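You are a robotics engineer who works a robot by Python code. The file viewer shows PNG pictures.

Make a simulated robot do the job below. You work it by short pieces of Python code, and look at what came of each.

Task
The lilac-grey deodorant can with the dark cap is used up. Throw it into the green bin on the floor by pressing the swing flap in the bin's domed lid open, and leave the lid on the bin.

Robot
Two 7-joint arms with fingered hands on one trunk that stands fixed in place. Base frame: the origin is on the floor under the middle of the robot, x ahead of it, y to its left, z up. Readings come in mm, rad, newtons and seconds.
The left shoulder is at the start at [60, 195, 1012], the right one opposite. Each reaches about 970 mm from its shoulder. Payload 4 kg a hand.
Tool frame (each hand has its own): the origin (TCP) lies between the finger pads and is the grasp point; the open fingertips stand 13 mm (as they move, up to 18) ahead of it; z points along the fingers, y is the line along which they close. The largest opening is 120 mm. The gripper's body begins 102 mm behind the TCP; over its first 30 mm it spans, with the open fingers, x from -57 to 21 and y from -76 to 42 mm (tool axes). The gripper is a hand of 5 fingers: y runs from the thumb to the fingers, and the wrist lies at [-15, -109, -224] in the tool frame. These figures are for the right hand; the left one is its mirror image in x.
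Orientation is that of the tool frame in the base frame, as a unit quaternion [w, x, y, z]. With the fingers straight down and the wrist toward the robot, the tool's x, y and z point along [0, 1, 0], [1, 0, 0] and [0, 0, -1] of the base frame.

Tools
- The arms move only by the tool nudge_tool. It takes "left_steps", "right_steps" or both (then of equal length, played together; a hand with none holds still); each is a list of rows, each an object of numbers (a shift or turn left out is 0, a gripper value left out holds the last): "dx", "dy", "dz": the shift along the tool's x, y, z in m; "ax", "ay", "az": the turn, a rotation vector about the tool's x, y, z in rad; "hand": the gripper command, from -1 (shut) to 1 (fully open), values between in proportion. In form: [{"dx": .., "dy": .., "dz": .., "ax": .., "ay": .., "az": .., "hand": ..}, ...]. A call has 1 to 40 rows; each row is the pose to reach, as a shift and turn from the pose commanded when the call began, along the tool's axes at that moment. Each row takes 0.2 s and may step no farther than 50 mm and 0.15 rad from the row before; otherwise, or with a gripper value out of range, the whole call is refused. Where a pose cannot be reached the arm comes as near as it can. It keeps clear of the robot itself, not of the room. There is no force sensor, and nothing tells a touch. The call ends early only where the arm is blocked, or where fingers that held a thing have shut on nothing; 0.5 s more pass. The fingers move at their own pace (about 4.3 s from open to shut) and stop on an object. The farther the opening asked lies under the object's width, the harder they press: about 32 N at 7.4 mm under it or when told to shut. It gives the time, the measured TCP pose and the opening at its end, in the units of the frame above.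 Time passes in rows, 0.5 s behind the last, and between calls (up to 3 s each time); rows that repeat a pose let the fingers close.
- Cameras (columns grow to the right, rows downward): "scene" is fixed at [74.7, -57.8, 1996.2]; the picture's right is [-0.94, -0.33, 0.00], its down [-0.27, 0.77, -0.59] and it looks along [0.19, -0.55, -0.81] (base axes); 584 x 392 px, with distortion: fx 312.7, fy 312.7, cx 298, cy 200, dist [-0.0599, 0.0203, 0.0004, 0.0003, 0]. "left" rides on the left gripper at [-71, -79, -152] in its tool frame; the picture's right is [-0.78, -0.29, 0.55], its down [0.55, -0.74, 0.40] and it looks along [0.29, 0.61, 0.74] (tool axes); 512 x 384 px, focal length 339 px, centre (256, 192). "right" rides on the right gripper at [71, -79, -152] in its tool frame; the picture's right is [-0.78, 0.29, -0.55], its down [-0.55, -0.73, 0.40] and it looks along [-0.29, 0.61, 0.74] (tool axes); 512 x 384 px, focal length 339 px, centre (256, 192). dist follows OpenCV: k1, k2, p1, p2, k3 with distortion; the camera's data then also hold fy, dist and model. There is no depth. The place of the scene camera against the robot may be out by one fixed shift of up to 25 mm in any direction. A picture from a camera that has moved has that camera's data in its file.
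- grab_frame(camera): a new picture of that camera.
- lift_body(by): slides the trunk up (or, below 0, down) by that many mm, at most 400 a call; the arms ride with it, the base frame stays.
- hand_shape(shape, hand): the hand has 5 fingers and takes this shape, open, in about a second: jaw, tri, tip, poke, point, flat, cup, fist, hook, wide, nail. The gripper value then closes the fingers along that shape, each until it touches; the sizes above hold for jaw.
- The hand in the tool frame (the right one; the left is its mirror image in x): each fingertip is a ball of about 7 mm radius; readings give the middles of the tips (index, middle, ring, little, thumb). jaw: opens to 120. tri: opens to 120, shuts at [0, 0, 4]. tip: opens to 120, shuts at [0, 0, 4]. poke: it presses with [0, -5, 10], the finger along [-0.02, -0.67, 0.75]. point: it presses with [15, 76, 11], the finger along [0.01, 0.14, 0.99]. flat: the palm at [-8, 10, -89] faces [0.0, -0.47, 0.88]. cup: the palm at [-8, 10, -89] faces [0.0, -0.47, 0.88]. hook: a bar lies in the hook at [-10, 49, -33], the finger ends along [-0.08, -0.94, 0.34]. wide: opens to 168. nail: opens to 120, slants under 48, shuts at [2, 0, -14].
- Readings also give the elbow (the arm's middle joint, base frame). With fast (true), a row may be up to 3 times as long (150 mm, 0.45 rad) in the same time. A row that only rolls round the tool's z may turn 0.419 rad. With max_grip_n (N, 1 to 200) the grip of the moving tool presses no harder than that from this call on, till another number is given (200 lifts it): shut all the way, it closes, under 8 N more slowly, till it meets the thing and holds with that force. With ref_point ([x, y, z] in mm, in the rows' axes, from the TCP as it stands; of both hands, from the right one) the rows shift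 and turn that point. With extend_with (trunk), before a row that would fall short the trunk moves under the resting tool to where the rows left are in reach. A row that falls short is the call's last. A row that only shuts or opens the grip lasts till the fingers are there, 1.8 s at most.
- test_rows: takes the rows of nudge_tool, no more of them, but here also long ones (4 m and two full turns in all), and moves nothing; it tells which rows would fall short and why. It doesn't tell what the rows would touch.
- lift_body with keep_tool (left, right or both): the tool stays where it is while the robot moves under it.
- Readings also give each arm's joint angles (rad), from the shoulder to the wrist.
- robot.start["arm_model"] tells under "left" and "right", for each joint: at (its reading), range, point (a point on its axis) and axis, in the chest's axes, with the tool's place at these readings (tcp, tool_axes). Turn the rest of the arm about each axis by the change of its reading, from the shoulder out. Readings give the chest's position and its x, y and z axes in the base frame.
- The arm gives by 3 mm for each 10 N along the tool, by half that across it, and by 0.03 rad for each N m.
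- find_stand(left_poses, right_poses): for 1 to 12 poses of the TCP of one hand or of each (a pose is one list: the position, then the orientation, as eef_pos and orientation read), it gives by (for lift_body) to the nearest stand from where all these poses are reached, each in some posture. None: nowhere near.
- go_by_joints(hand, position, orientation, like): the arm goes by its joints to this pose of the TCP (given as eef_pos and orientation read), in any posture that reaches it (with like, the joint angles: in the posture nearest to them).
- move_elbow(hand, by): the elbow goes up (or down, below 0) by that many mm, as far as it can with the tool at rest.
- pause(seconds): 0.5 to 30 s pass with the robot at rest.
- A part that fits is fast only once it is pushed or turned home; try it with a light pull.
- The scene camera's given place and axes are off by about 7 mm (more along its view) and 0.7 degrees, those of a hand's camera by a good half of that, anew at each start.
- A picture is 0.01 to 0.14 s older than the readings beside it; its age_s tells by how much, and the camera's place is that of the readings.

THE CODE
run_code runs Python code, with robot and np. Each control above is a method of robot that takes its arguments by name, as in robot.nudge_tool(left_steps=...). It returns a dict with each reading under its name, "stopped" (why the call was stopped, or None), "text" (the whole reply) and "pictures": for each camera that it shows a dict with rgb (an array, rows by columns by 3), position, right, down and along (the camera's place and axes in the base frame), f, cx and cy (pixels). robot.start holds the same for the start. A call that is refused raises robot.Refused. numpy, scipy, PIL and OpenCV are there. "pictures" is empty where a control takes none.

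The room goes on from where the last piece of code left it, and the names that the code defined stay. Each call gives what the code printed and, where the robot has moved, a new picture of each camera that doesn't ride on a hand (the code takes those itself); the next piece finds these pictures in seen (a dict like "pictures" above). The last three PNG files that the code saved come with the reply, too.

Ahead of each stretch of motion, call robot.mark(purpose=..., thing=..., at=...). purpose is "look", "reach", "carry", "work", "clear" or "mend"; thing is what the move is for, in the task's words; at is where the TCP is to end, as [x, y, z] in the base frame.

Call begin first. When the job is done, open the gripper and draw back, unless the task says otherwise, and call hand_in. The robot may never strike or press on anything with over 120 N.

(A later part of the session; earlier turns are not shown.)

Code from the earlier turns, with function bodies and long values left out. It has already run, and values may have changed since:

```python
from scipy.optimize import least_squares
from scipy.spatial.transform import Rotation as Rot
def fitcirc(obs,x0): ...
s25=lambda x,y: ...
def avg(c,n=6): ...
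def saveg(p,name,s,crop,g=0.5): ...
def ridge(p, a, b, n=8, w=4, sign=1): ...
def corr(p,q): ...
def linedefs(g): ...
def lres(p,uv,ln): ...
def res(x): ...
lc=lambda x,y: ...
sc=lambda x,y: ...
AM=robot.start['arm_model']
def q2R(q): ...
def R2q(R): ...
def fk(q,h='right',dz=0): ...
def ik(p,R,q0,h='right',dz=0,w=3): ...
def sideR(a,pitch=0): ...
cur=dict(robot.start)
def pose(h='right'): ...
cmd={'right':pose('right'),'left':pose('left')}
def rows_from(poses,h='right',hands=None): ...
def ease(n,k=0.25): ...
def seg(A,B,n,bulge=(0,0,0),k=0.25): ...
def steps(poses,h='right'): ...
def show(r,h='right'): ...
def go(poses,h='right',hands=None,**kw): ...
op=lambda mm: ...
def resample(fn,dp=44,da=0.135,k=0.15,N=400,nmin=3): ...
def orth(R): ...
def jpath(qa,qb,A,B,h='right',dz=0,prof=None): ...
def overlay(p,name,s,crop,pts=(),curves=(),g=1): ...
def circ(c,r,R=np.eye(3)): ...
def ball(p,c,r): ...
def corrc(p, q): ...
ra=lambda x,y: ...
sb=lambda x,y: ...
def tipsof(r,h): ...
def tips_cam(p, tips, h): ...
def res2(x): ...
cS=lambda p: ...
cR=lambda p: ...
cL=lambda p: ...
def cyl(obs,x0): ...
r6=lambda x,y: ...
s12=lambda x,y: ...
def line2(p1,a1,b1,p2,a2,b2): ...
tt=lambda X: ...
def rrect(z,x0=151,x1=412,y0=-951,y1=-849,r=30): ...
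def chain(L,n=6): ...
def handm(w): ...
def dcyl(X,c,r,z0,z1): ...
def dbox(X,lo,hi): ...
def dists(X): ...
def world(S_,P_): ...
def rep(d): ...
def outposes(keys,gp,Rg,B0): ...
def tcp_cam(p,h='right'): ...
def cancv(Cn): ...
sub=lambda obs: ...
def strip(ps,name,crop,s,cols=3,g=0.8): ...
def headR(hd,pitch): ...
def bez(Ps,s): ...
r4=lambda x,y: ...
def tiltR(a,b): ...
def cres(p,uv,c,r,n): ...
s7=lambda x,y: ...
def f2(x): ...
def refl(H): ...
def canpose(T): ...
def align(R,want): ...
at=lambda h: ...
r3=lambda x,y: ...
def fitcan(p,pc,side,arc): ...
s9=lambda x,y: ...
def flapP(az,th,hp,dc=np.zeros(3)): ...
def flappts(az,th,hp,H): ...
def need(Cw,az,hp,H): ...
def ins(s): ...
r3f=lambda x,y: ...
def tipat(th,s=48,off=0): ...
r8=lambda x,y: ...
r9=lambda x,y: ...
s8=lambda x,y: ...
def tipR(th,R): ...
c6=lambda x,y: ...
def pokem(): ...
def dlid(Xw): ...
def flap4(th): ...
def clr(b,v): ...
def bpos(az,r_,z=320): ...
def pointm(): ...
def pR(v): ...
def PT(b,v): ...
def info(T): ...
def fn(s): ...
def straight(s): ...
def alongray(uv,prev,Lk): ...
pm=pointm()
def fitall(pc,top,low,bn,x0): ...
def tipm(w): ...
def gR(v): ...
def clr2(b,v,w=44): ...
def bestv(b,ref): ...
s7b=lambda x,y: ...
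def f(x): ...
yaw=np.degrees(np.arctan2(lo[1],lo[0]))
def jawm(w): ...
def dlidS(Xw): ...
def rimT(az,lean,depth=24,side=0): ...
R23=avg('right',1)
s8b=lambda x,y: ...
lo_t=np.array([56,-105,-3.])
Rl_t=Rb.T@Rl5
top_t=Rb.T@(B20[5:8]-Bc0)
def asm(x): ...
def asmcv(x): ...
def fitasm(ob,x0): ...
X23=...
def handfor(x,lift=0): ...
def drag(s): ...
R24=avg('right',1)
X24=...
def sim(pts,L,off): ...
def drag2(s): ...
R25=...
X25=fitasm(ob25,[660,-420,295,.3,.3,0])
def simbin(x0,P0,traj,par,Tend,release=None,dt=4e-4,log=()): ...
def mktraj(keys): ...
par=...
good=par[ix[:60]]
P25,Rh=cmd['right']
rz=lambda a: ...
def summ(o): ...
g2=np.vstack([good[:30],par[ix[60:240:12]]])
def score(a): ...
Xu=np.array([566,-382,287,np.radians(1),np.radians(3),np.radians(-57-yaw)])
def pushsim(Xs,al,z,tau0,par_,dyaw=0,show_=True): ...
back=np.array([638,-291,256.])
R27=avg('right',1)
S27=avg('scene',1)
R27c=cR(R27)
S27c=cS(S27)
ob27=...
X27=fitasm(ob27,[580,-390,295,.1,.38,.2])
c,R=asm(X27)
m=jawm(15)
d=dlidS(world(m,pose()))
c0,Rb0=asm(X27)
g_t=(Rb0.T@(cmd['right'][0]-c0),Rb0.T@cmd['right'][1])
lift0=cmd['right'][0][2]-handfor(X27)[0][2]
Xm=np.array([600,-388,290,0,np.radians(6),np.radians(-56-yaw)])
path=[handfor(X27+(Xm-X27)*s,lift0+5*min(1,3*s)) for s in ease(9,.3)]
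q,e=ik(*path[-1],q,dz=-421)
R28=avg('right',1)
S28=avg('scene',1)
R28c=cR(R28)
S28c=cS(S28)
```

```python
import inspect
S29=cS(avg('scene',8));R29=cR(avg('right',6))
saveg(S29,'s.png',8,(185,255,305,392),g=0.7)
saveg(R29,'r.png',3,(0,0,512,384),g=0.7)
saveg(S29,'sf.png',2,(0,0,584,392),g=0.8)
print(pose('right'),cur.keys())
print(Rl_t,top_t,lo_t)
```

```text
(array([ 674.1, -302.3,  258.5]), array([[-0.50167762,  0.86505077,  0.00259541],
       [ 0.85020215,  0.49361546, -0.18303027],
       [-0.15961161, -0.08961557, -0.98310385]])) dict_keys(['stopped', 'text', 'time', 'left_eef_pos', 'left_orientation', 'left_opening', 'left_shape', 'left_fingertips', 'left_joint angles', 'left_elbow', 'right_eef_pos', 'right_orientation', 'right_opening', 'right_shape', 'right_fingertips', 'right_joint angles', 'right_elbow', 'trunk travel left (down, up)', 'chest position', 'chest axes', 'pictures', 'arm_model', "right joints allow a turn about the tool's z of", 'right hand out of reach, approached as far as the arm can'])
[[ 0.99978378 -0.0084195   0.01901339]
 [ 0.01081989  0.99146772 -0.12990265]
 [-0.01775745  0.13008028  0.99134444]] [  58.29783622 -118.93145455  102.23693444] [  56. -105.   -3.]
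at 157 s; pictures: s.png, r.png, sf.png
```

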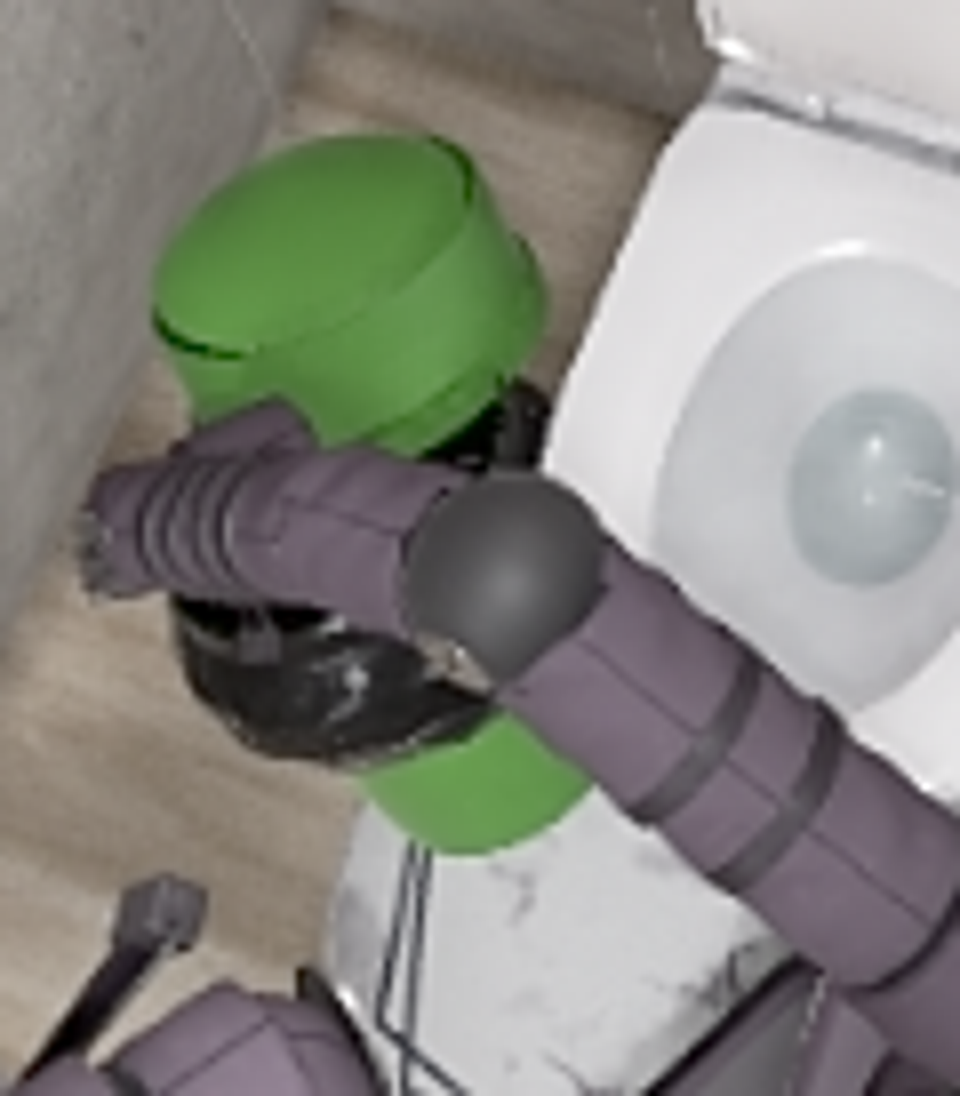

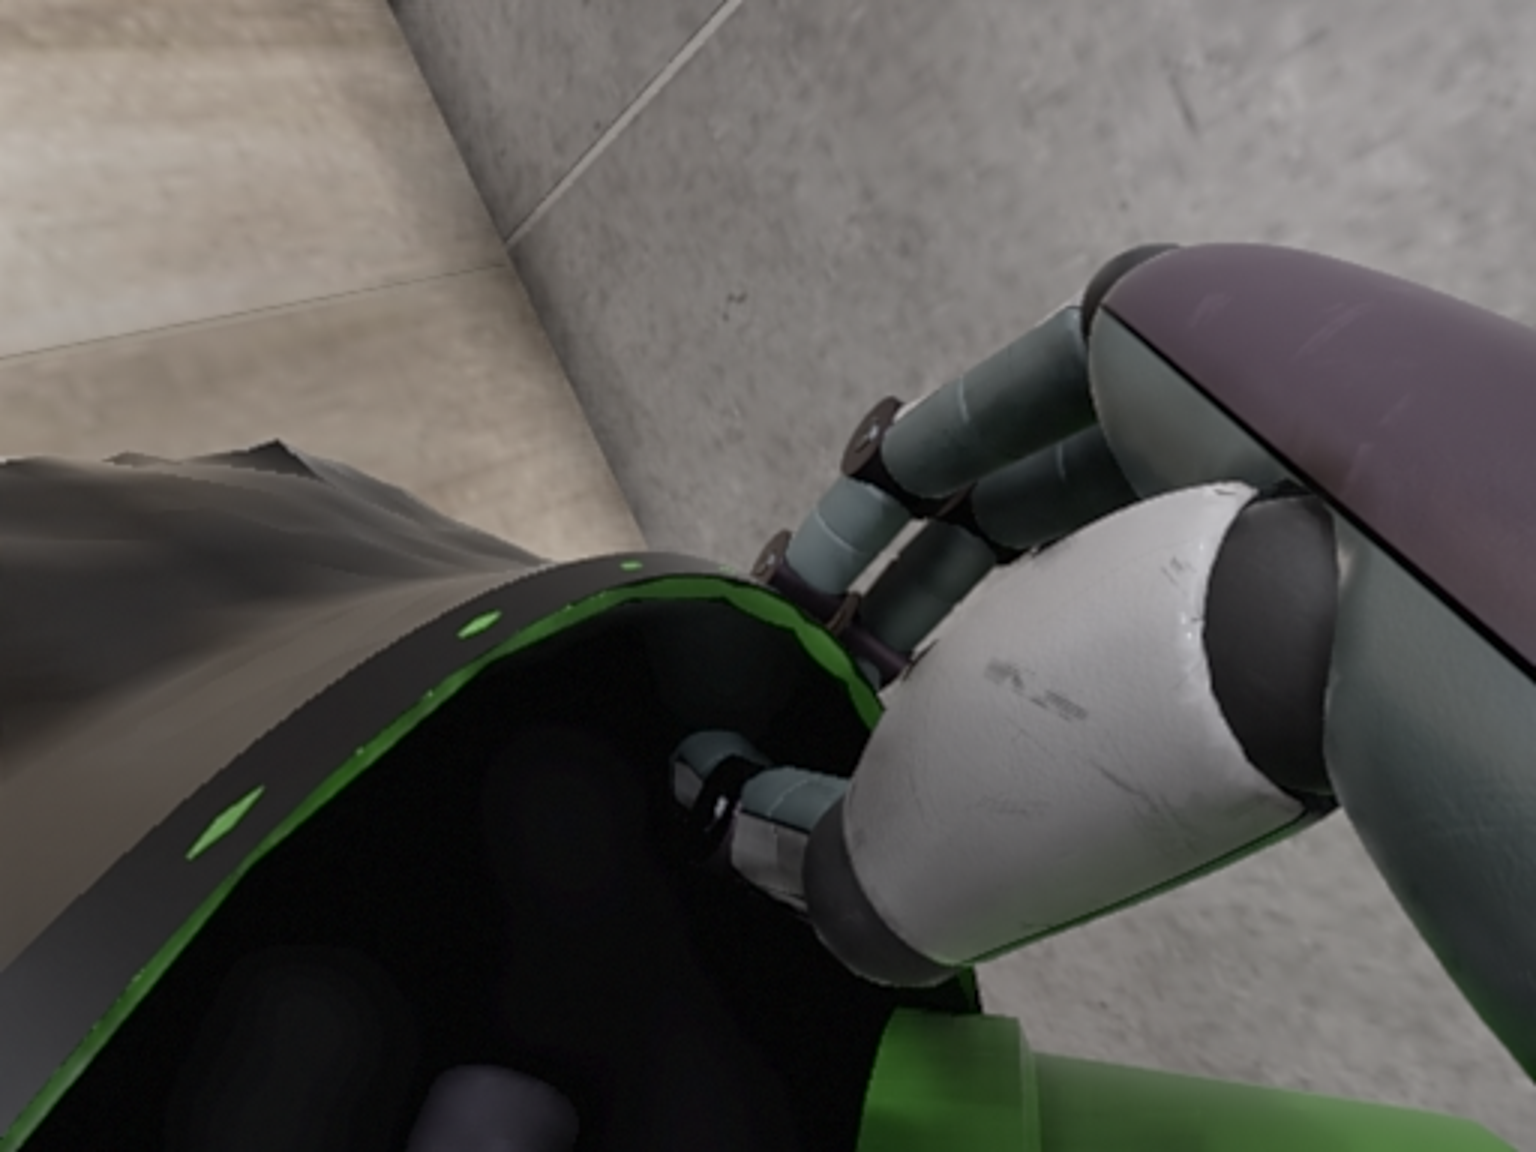

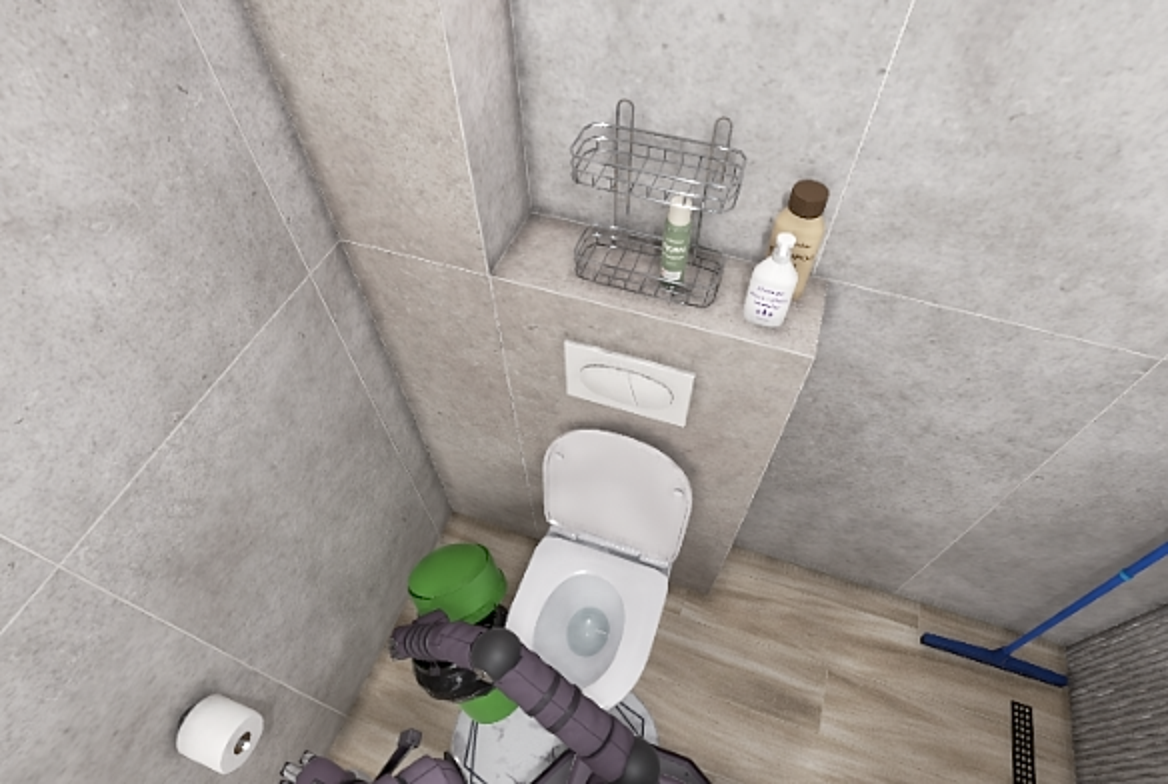

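```python
ob=[(R29,'rim',[r3f(*u) for u in [(15,1145),(130,1010),(260,860),(430,705),(560,625),(690,587),(790,612),(865,700),(968,985)]],0.5),
(S29,'top',[s8b(*u) for u in [(440,143),(470,190),(430,258),(240,353),(160,322)]],1),
(S29,'low',[s8b(*u) for u in [(548,305),(500,400),(425,452)]],1),
(S29,'base',[s8b(*u) for u in [(465,855),(585,785),(400,820)]],1)]
X29=fitasm(ob,X27)
overlay(S29,'s.png',8,(185,255,305,392),curves=asmcv(X29),g=.7)
overlay(R29,'r.png',3,(0,0,512,384),curves=asmcv(X29)[:2],g=.6)
L29=cL(avg('left',4));saveg(L29,'l.png',2,(0,0,512,384),g=.7)
print(cur['right_fingertips'],cur['left_eef_pos'],cur['left_joint angles'])
c,R=asm(X29)
for t in cur['right_fingertips']:
    b=R.T@(np.array(t)-c);print(b.round(),np.hypot(*b[:2]).round())
```

```text
rim [ 586. -381.  301.] base [ 484. -311.   50.] tilt [14.8 21.7] lid az -59.8 lid low [ 636. -477.  251.] rms 3.4
[[5.1, 20.9, 3.8], [-12.0, 16.8, 3.5], [-27.6, 16.9, 0.1], [-42.0, 18.5, -15.3], [3.3, 1.1, 0.9]] [411.4, -8.7, 1015.2] [-1.061, 0.48, 0.127, 0.572, -0.859, 1.951, 0.663]
[-402.  301. -580.] 502.0
[-418.  296. -585.] 512.0
[-431.  295. -594.] 523.0
[-439.  292. -614.] 528.0
[-404.  281. -578.] 492.0
at 157 s; pictures: s.png, r.png, l.png
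```

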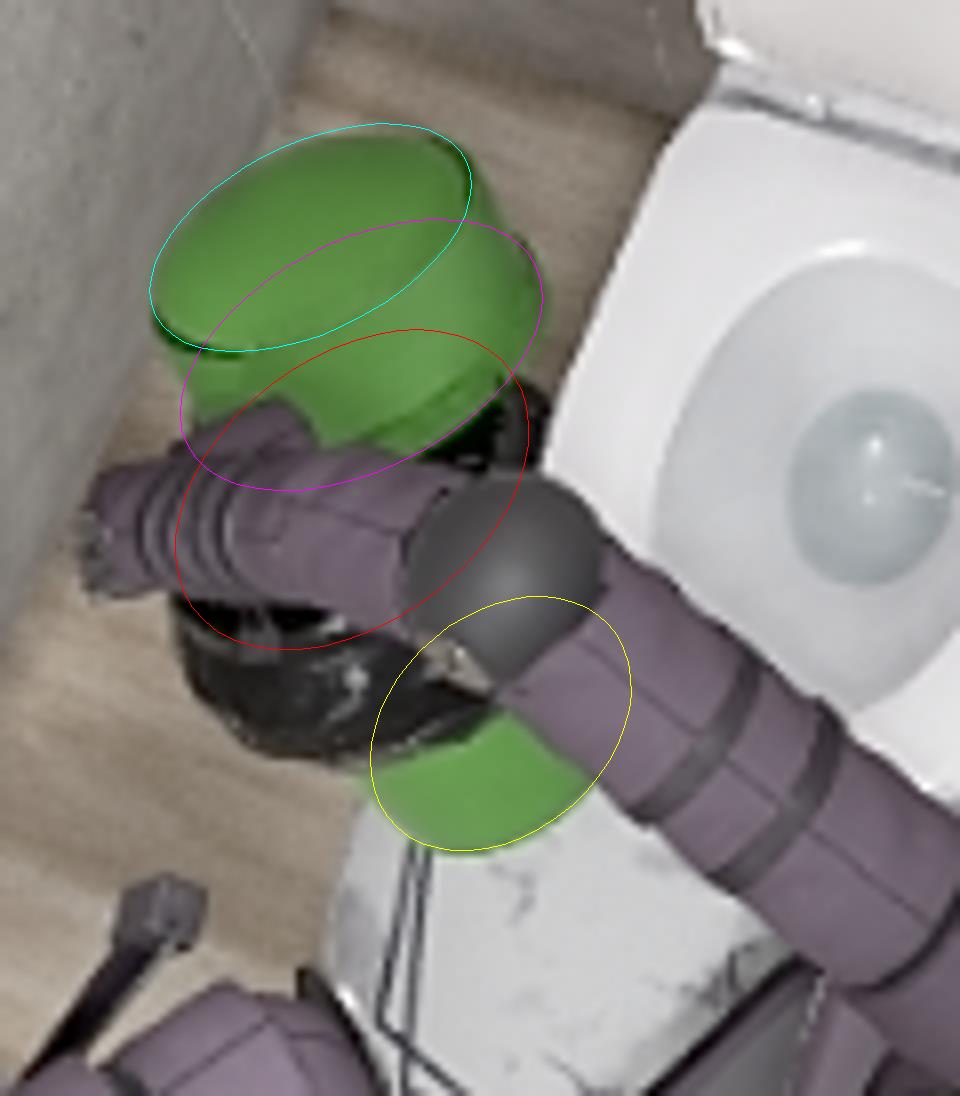

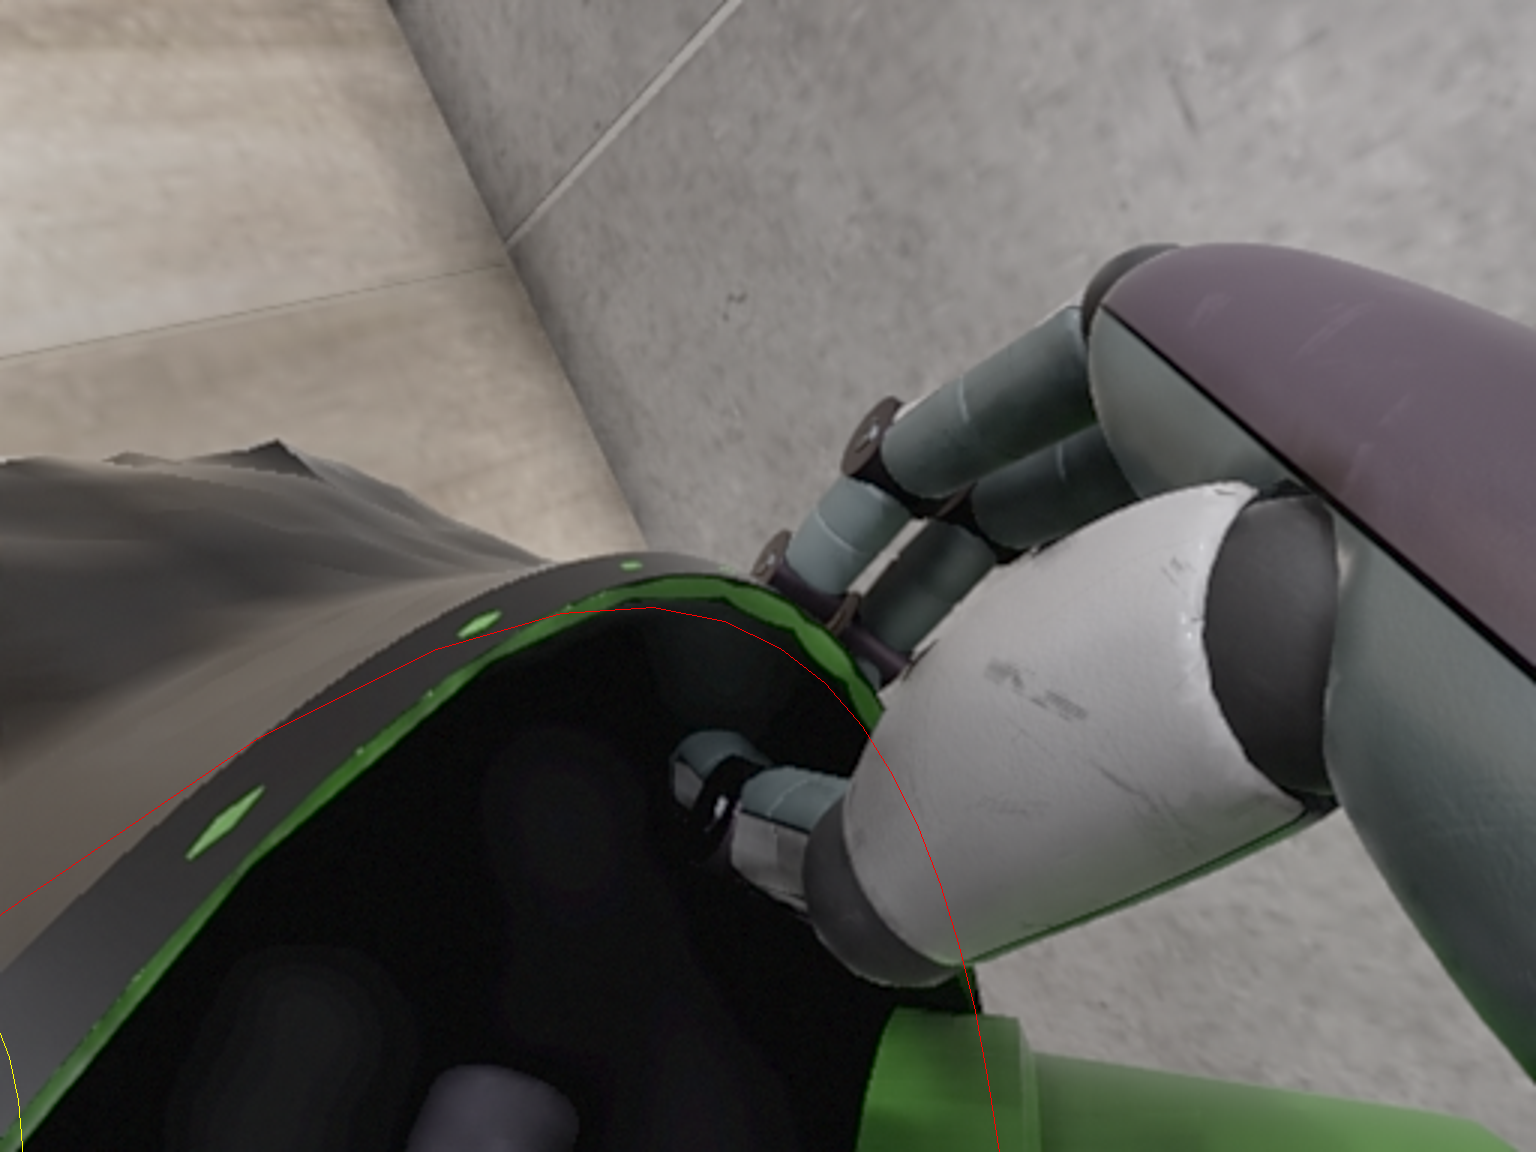

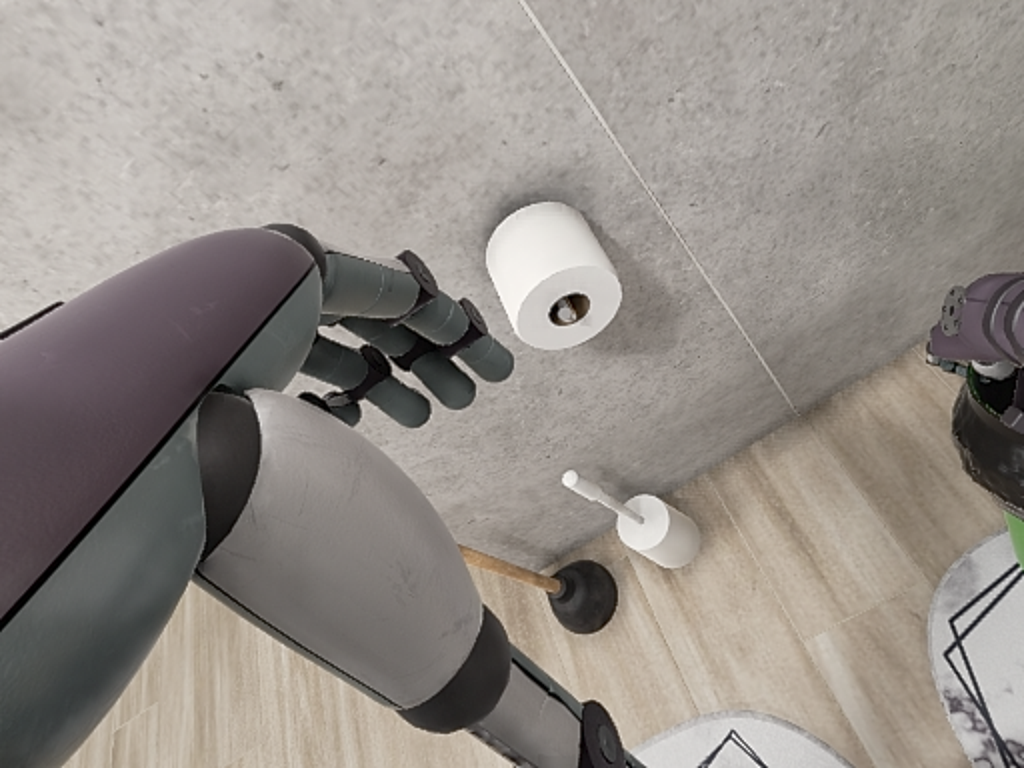

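```python
def fitb(ob,x0,floor=5):
    def f(x):
        c=x[:3];n=tiltR(*x[3:5])[:,2]
        D={'rim':(c,124.5,n),'base':(c-n*281,100,n),'bot':(c-n*269,95,n)}
        return [cres(p,u,*D[k])*w for p,k,us,w in ob if k in D for u in us]+[(c[2]-281*n[2]-100*np.hypot(n[0],n[1]))/floor]
    r=least_squares(f,x0[:5]);x=r.x;n=tiltR(*x[3:5])[:,2];print('BIN rim',x[:3].round(),'base',(x[:3]-281*n).round(),'tilt',np.degrees(x[3:5]).round(1),'res',r.fun.round(1));return x
def fitl(ob,x0):
    def f(x):
        t=x[:3];m=tiltR(*x[3:5])[:,2]
        D={'top':(t,114.5,m),'low':(t-m*106,132.5,m)}
        return [cres(p,u,*D[k])*w for p,k,us,w in ob if k in D for u in us]+list((x[:3]-x0[:3])/60)
    r=least_squares(f,x0[:5]);x=r.x;n=tiltR(*x[3:5])[:,2];print('LID top',x[:3].round(),'low',(x[:3]-106*n).round(),'tilt',np.degrees(x[3:5]).round(1),'res',r.fun.round(1));return x
xb=fitb(ob,X29)
c,R=asm(X29);xl=fitl(ob,np.r_[c+R@top_t,X29[3]+.13,X29[4]]);print((c+R@top_t).round())
Rb=tiltR(*xb[3:5]);Rl=tiltR(*xl[3:5])
cv=[circ(xb[:3],124.5,Rb),circ(xb[:3]-281*Rb[:,2],100,Rb),circ(xl[:3],114.5,Rl),circ(xl[:3]-106*Rl[:,2],132.5,Rl)]
overlay(S29,'s.png',8,(185,255,305,392),curves=cv,g=.7)
overlay(R29,'r.png',3,(0,0,512,384),curves=cv[:2],g=.45)
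overlay(L29,'l.png',6,(420,120,512,310),curves=cv[:2],g=.6)
p,Rh_=pose('right')
for t in cur['right_fingertips']:
    b=Rb.T@(p+Rh_@np.array(t)-xb[:3]);print(b.round(),np.hypot(*b[:2]).round())
```

```text
BIN rim [ 600. -383.  300.] base [ 479. -311.   56.] tilt [15.2 25.7] res [ 0.  -0.1  0.  -0.1 -0.4 -0.4 -0.2 -0.8  0.7  4.3 -2.3 -2.7  1.3]
LID top [ 672. -512.  338.] low [ 624. -470.  254.] tilt [24.9 28.3] res [ 0.3 -1.  -1.1 -0.  -1.3 -1.8  3.4 -1.  -0.1  0.1 -0.1]
[ 676. -516.  341.]
[107.  84. -27.] 136.0
[109.  69. -18.] 129.0
[113.  59.  -6.] 128.0
[113.  56.  15.] 126.0
[ 90.  74. -27.] 116.0
at 157 s; pictures: s.png, r.png, l.png
```

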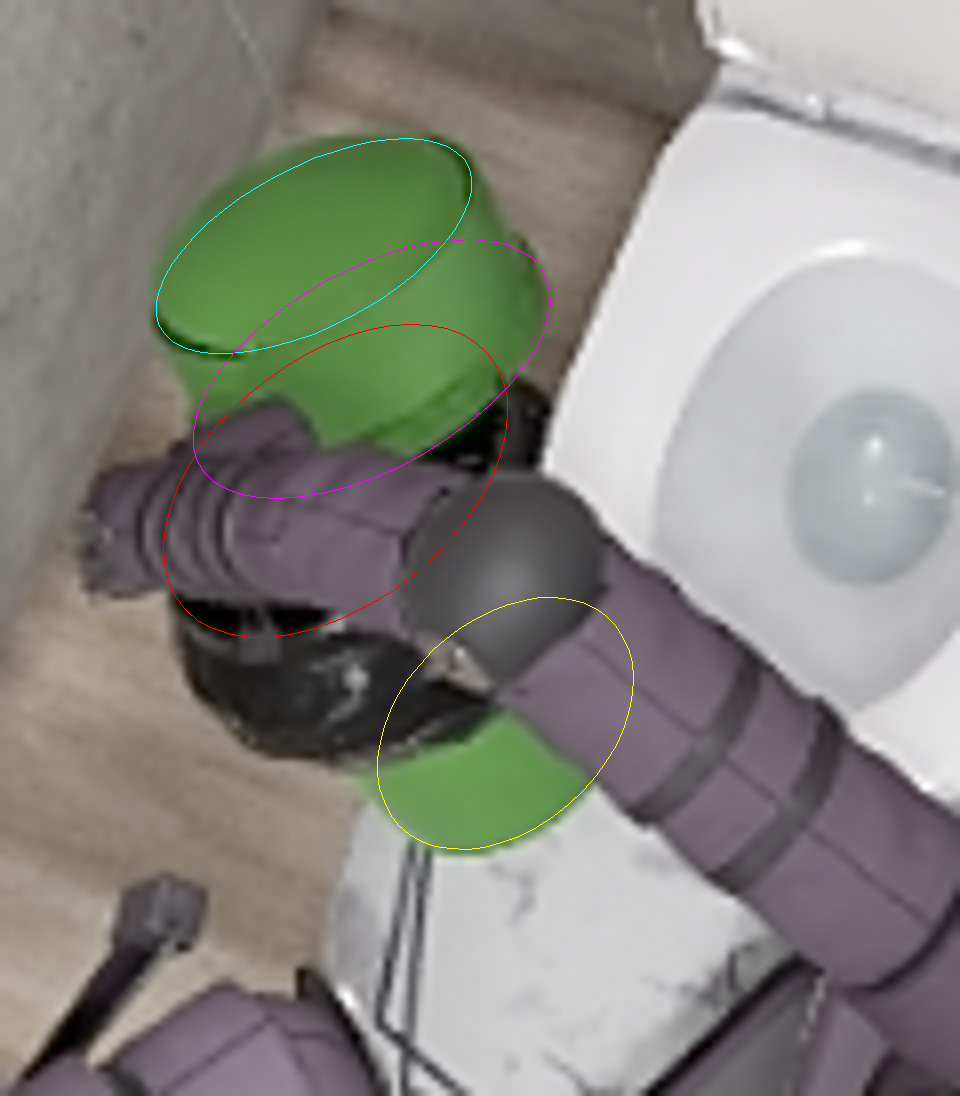

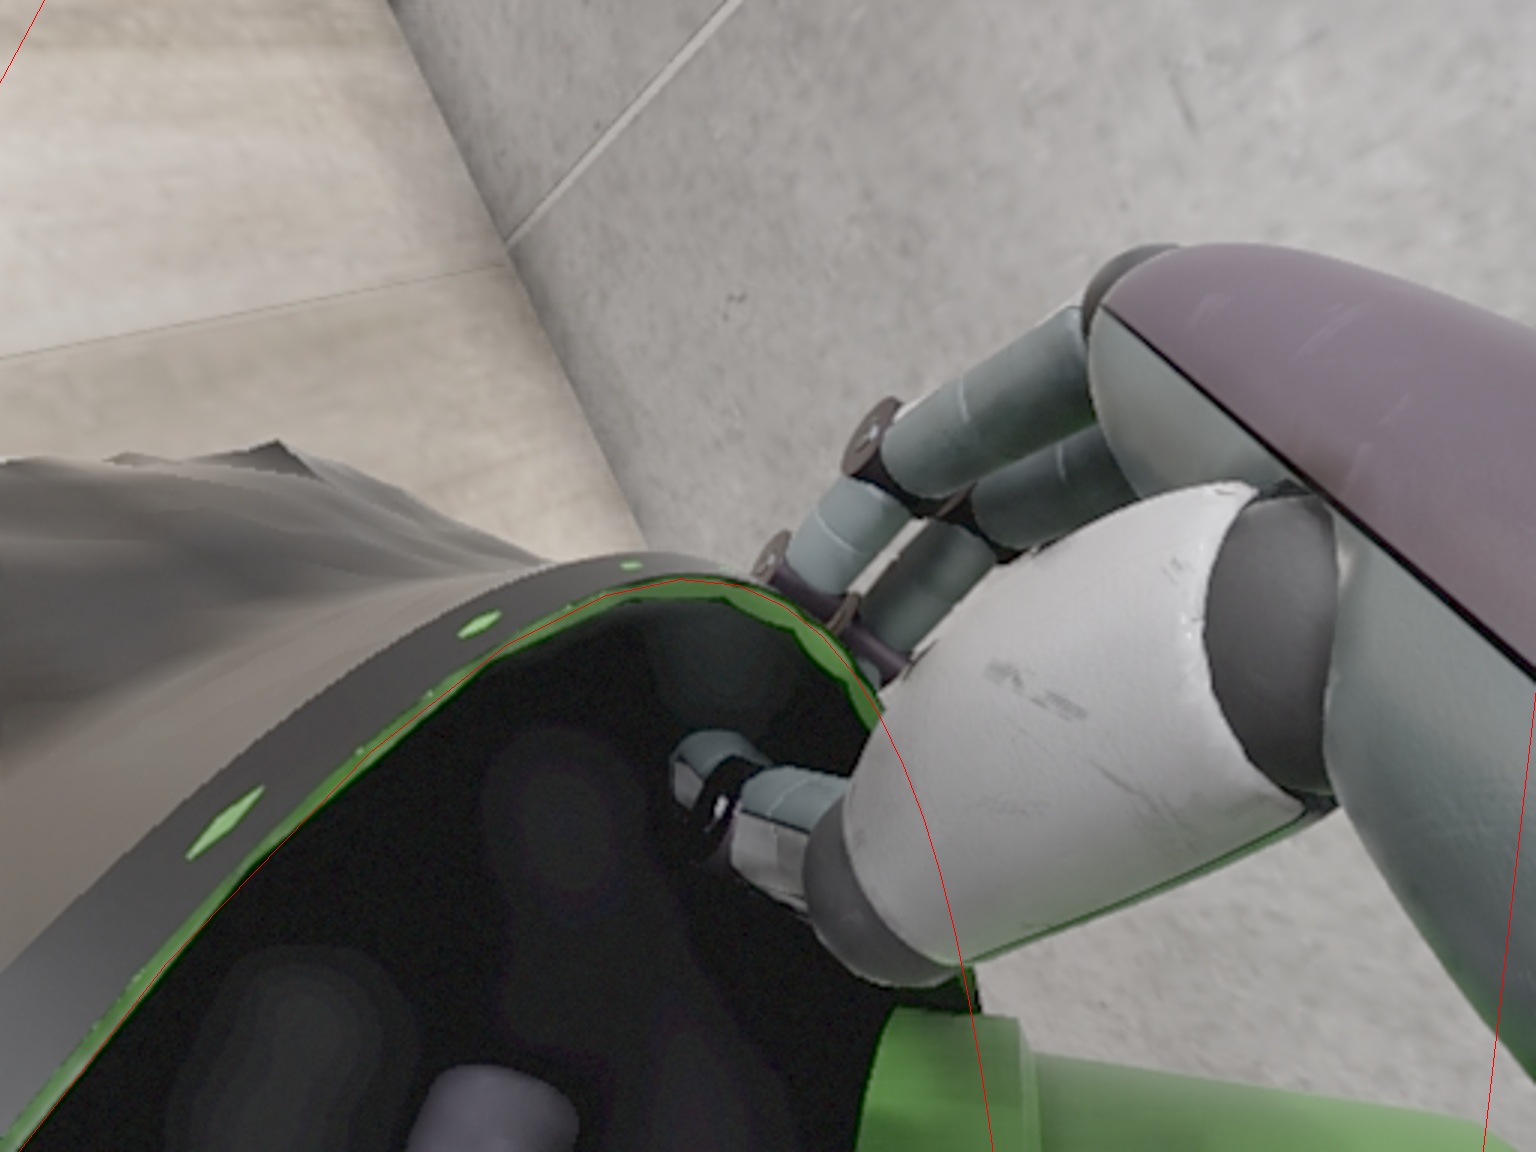

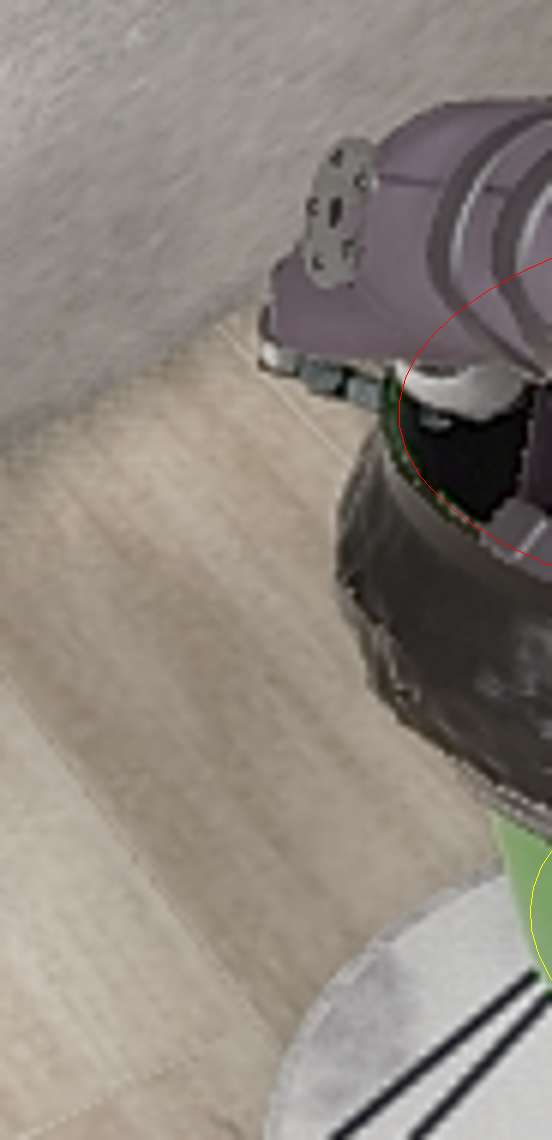

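```python
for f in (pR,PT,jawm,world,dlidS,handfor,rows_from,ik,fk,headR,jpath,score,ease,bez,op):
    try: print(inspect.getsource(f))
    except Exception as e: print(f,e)
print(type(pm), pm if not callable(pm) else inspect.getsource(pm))
print(g_t)
print(par.shape,good.shape,g2.shape,np.percentile(g2,[10,50,90],axis=0) if g2.ndim==2 else g2)
print('lid low in bin frame',(Rb.T@(xl[:3]-106*Rl[:,2]-xb[:3])).round(),(Rb.T@(xl[:3]-xb[:3])).round())
print(pose('left'),cur['left_elbow'],cur['chest position'])
```

```text
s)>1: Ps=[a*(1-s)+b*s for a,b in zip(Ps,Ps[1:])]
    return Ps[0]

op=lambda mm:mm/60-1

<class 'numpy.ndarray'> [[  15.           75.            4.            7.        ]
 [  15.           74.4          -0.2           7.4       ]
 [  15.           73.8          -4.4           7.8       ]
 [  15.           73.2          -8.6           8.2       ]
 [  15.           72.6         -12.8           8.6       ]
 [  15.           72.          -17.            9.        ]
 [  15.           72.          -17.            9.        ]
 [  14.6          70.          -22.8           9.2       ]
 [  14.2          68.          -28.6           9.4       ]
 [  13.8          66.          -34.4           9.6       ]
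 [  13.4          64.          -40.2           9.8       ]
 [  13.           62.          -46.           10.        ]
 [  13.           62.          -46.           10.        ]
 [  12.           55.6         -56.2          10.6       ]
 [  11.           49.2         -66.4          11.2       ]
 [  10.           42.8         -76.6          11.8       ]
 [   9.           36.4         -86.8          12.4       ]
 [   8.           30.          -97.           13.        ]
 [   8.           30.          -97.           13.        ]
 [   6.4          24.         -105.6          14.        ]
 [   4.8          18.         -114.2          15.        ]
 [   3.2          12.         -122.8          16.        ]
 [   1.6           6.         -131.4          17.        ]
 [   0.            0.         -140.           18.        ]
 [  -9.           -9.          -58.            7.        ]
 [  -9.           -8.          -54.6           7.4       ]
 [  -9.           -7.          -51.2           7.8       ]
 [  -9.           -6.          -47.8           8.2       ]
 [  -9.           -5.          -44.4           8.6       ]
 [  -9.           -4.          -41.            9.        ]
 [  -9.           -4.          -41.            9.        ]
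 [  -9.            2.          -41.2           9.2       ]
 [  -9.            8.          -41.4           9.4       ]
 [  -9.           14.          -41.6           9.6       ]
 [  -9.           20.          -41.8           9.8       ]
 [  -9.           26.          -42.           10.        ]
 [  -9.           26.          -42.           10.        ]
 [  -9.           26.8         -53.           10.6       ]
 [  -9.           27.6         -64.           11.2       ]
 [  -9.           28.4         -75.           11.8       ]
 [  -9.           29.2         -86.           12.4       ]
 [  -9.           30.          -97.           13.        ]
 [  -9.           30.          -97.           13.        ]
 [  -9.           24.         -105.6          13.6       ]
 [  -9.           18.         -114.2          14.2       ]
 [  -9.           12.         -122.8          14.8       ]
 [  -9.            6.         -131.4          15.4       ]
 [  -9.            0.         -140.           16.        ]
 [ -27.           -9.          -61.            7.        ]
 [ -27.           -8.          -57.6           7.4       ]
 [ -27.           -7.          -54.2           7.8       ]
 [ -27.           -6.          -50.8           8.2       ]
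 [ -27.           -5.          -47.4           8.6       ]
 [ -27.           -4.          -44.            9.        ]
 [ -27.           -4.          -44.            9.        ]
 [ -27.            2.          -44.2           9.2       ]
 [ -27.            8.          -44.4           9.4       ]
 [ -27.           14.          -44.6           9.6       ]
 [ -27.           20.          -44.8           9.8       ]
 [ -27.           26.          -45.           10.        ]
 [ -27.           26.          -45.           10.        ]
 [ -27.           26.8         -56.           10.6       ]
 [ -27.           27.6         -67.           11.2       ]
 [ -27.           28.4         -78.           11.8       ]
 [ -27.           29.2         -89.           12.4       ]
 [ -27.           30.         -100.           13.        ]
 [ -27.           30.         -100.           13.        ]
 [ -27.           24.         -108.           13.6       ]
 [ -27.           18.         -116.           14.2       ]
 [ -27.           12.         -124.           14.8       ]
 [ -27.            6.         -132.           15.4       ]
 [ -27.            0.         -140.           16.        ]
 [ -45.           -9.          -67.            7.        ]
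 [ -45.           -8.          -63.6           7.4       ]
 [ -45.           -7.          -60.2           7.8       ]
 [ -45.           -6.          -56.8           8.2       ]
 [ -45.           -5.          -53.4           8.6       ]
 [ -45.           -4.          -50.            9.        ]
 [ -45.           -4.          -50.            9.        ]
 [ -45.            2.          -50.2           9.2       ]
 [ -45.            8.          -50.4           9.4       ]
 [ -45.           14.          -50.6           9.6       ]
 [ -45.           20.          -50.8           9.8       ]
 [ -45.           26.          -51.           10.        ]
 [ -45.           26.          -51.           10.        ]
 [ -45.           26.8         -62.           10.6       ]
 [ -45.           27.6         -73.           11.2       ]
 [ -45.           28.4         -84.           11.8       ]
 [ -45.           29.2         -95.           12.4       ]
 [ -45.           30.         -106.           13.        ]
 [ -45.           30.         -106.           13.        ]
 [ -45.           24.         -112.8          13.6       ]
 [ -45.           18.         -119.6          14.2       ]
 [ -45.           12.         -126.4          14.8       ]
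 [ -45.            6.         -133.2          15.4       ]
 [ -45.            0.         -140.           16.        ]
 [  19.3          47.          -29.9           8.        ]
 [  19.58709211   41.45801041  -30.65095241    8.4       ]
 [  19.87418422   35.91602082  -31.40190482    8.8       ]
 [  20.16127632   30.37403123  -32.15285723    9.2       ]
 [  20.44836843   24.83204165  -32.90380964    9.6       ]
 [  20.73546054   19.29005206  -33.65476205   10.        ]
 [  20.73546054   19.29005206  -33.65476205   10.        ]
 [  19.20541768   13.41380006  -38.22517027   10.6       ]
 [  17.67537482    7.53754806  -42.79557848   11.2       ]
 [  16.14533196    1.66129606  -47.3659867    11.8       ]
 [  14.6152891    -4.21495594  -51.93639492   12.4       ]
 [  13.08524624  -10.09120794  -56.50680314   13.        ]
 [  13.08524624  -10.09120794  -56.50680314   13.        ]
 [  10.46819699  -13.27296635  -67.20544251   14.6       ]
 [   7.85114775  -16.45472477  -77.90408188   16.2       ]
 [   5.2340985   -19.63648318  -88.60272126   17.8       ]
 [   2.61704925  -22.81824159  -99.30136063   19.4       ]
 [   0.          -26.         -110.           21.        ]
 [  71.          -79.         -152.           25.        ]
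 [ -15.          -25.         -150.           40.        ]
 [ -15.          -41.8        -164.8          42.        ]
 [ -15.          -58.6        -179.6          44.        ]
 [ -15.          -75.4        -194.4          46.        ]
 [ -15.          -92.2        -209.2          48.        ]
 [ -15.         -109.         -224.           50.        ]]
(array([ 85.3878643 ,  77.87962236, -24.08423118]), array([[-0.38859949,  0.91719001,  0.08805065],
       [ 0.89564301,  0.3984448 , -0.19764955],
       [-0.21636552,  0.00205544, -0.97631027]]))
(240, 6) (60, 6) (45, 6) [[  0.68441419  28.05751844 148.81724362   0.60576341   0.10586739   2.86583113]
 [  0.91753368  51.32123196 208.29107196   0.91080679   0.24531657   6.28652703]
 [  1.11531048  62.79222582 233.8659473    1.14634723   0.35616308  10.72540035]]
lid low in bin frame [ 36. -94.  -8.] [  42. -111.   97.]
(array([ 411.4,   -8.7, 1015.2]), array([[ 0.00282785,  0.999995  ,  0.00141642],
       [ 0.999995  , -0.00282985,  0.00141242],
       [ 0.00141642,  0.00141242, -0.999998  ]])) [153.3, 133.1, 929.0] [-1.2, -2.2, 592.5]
at 157 s; pictures: none, as the robot has not moved
```

```python
cmd['left']=pose('left');DZ=-421
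X30=np.r_[598,-382,300,np.radians([15.2,25,-68-yaw])]
Xg=np.r_[655,-384,281,0,0,np.radians(-79-yaw)]
def binat(s):
    x=X30+(Xg-X30)*s;n=tiltR(*x[3:5])[:,2];x[2]=281*n[2]+100*np.hypot(n[0],n[1])+5*(1-s);return x
pmL=pm*np.array([-1,1,1,1]);ballL=np.array([-15,75,4.])
def LR(az,pitch,roll=0):
    a=np.radians(az);p_=np.radians(pitch);f=np.array([np.cos(a),np.sin(a),0]);u=np.array([0,0,1.])
    z=f*np.cos(p_)-u*np.sin(p_);y=f*np.sin(p_)+u*np.cos(p_);R=np.c_[np.cross(y,z),y,z]
    d=R@np.array([0,.62,.785]);return Rot.from_rotvec(d*np.radians(roll)).as_matrix()@R
def matp(x,al,zb,off=7):
    c,R=asm(x);a=np.radians(al)-X30[5];r_=100+zb*.087+off;return c+R@np.array([r_*np.cos(a),r_*np.sin(a),zb-281])
def dbin(Xw,x):
    c,R=asm(x);L=(Xw[:,:3]-c)@R;r_=np.hypot(L[:,0],L[:,1]);z=L[:,2]+281
    prof=np.array([(100,0),(114,160),(150,170),(150,240),(128,281)]);Q=np.vstack([np.linspace(a,b,20) for a,b in zip(prof,prof[1:])])
    d=np.hypot(r_[:,None]-Q[:,0],z[:,None]-Q[:,1]).min(1);ins=(r_<np.interp(z,prof[:,1],prof[:,0]))&(z>0)&(z<281)
    return np.where(ins,-d,d)-Xw[:,3]
print(np.array(AM['left']['range']))
qL=np.array(cur['left_joint angles'])
for az in (-45,-55,-65,-75):
  for pit in (55,65):
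    R=LR(az,pit);q=np.array([0,.3,0,1.,0,0,0]);out=[]
    for s in (0,1):
        x=binat(s);b=matp(x,158,65);P=(b-R@ballL,R);q,e=ik(P[0],R,q,'left',DZ,w=.5);W=world(pmL,P)
        print(az,pit,s,b.round(),q.round(2),round(e,1),'elb',np.round(fk(q,'left',DZ)[2][3] if np.ndim(fk(q,'left',DZ)[2])==2 else fk(q,'left',DZ)[2]),'bin',dbin(W[12:],x).min().round(),'floor',(W[:,2]-W[:,3]).min().round(),'cam',W[-7,:3].round(),'wr',W[-1,:3].round())
```

```text
[[-2.25147  2.25147]
 [-1.46608  2.05949]
 [-2.56563  2.56563]
 [ 0.03491  2.56563]
 [-2.86234  2.86234]
 [-2.00713  2.00713]
 [-3.00197  3.00197]]
-45 55 0 [ 415. -292.  165.] [-0.7   1.65 -0.35  1.86  2.84  1.39 -2.98] 57.9 elb [336. -27. 607.] bin 41.0 floor 147.0 cam [ 223. -179.  204.] wr [238. -72. 246.]
-45 55 1 [ 561. -323.   65.] [-0.5   1.95 -0.35  1.13  2.84  1.02 -2.98] 21.0 elb [343.   9. 487.] bin 32.0 floor 48.0 cam [ 368. -210.  104.] wr [ 383. -102.  146.]
-45 65 0 [ 415. -292.  165.] [-0.74  1.52 -0.34  1.93  2.84  1.16 -2.98] 50.2 elb [329. -28. 655.] bin 41.0 floor 158.0 cam [ 231. -187.  241.] wr [251. -85. 294.]
-45 65 1 [ 561. -323.   65.] [-0.56  1.82 -0.33  1.25  2.84  0.83 -2.98] 15.1 elb [349.  -3. 533.] bin 25.0 floor 58.0 cam [ 376. -217.  141.] wr [ 396. -115.  194.]
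-55 55 0 [ 415. -292.  165.] [-0.78  1.67 -0.41  1.84  2.84  1.41 -2.98] 17.4 elb [317. -49. 607.] bin 39.0 floor 147.0 cam [ 246. -148.  204.] wr [279. -45. 246.]
-55 55 1 [ 561. -323.   65.] [-0.61  1.98 -0.55  1.1   2.83  1.06 -2.8 ] 0.0 elb [325. -16. 487.] bin 31.0 floor 48.0 cam [ 391. -178.  104.] wr [424. -75. 146.]
-55 65 0 [ 415. -292.  165.] [-0.84  1.54 -0.4   1.92  2.84  1.18 -2.98] 9.1 elb [308. -51. 654.] bin 39.0 floor 158.0 cam [ 252. -156.  241.] wr [289. -60. 294.]
-55 65 1 [ 561. -323.   65.] [-0.65  1.86 -0.5   1.19  2.72  0.86 -2.76] 0.0 elb [332. -24. 531.] bin 24.0 floor 58.0 cam [ 397. -186.  141.] wr [434. -90. 194.]
-65 55 0 [ 415. -292.  165.] [-0.76  1.67 -0.45  1.77  2.69  1.39 -2.98] 0.0 elb [324. -42. 604.] bin 37.0 floor 147.0 cam [ 274. -121.  204.] wr [324. -25. 246.]
-65 55 1 [ 561. -323.   65.] [-0.56  2.01 -0.64  0.92  2.61  1.05 -2.64] 0.0 elb [332.   0. 472.] bin 28.0 floor 48.0 cam [ 419. -151.  104.] wr [469. -55. 146.]
-65 65 0 [ 415. -292.  165.] [-0.77  1.54 -0.42  1.84  2.63  1.14 -2.98] 0.0 elb [324. -34. 652.] bin 36.0 floor 158.0 cam [ 278. -130.  241.] wr [331. -41. 294.]
-65 65 1 [ 561. -323.   65.] [-0.6   1.89 -0.56  1.03  2.44  0.86 -2.58] 0.0 elb [340. -10. 518.] bin 22.0 floor 58.0 cam [ 423. -160.  141.] wr [477. -71. 194.]
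-75 55 0 [ 415. -292.  165.] [-0.62  1.64 -0.42  1.63  2.38  1.29 -2.98] 0.0 elb [354.  -3. 602.] bin 31.0 floor 147.0 cam [306. -99. 204.] wr [372. -13. 246.]
-75 55 1 [ 561. -323.   65.] [-0.37  2.04 -0.53  0.63  2.17  0.98 -2.5 ] 0.0 elb [346.  44. 446.] bin 25.0 floor 48.0 cam [ 451. -129.  104.] wr [517. -43. 146.]
-75 65 0 [ 415. -292.  165.] [-0.62  1.5  -0.36  1.7   2.31  1.03 -2.98] 0.0 elb [356.   8. 648.] bin 32.0 floor 158.0 cam [ 308. -108.  241.] wr [376. -30. 294.]
-75 65 1 [ 561. -323.   65.] [-0.5   1.92 -0.55  0.8   2.1   0.86 -2.41] 0.0 elb [350.  15. 496.] bin 19.0 floor 58.0 cam [ 453. -139.  141.] wr [521. -61. 194.]
at 157 s; pictures: none, as the robot has not moved
```

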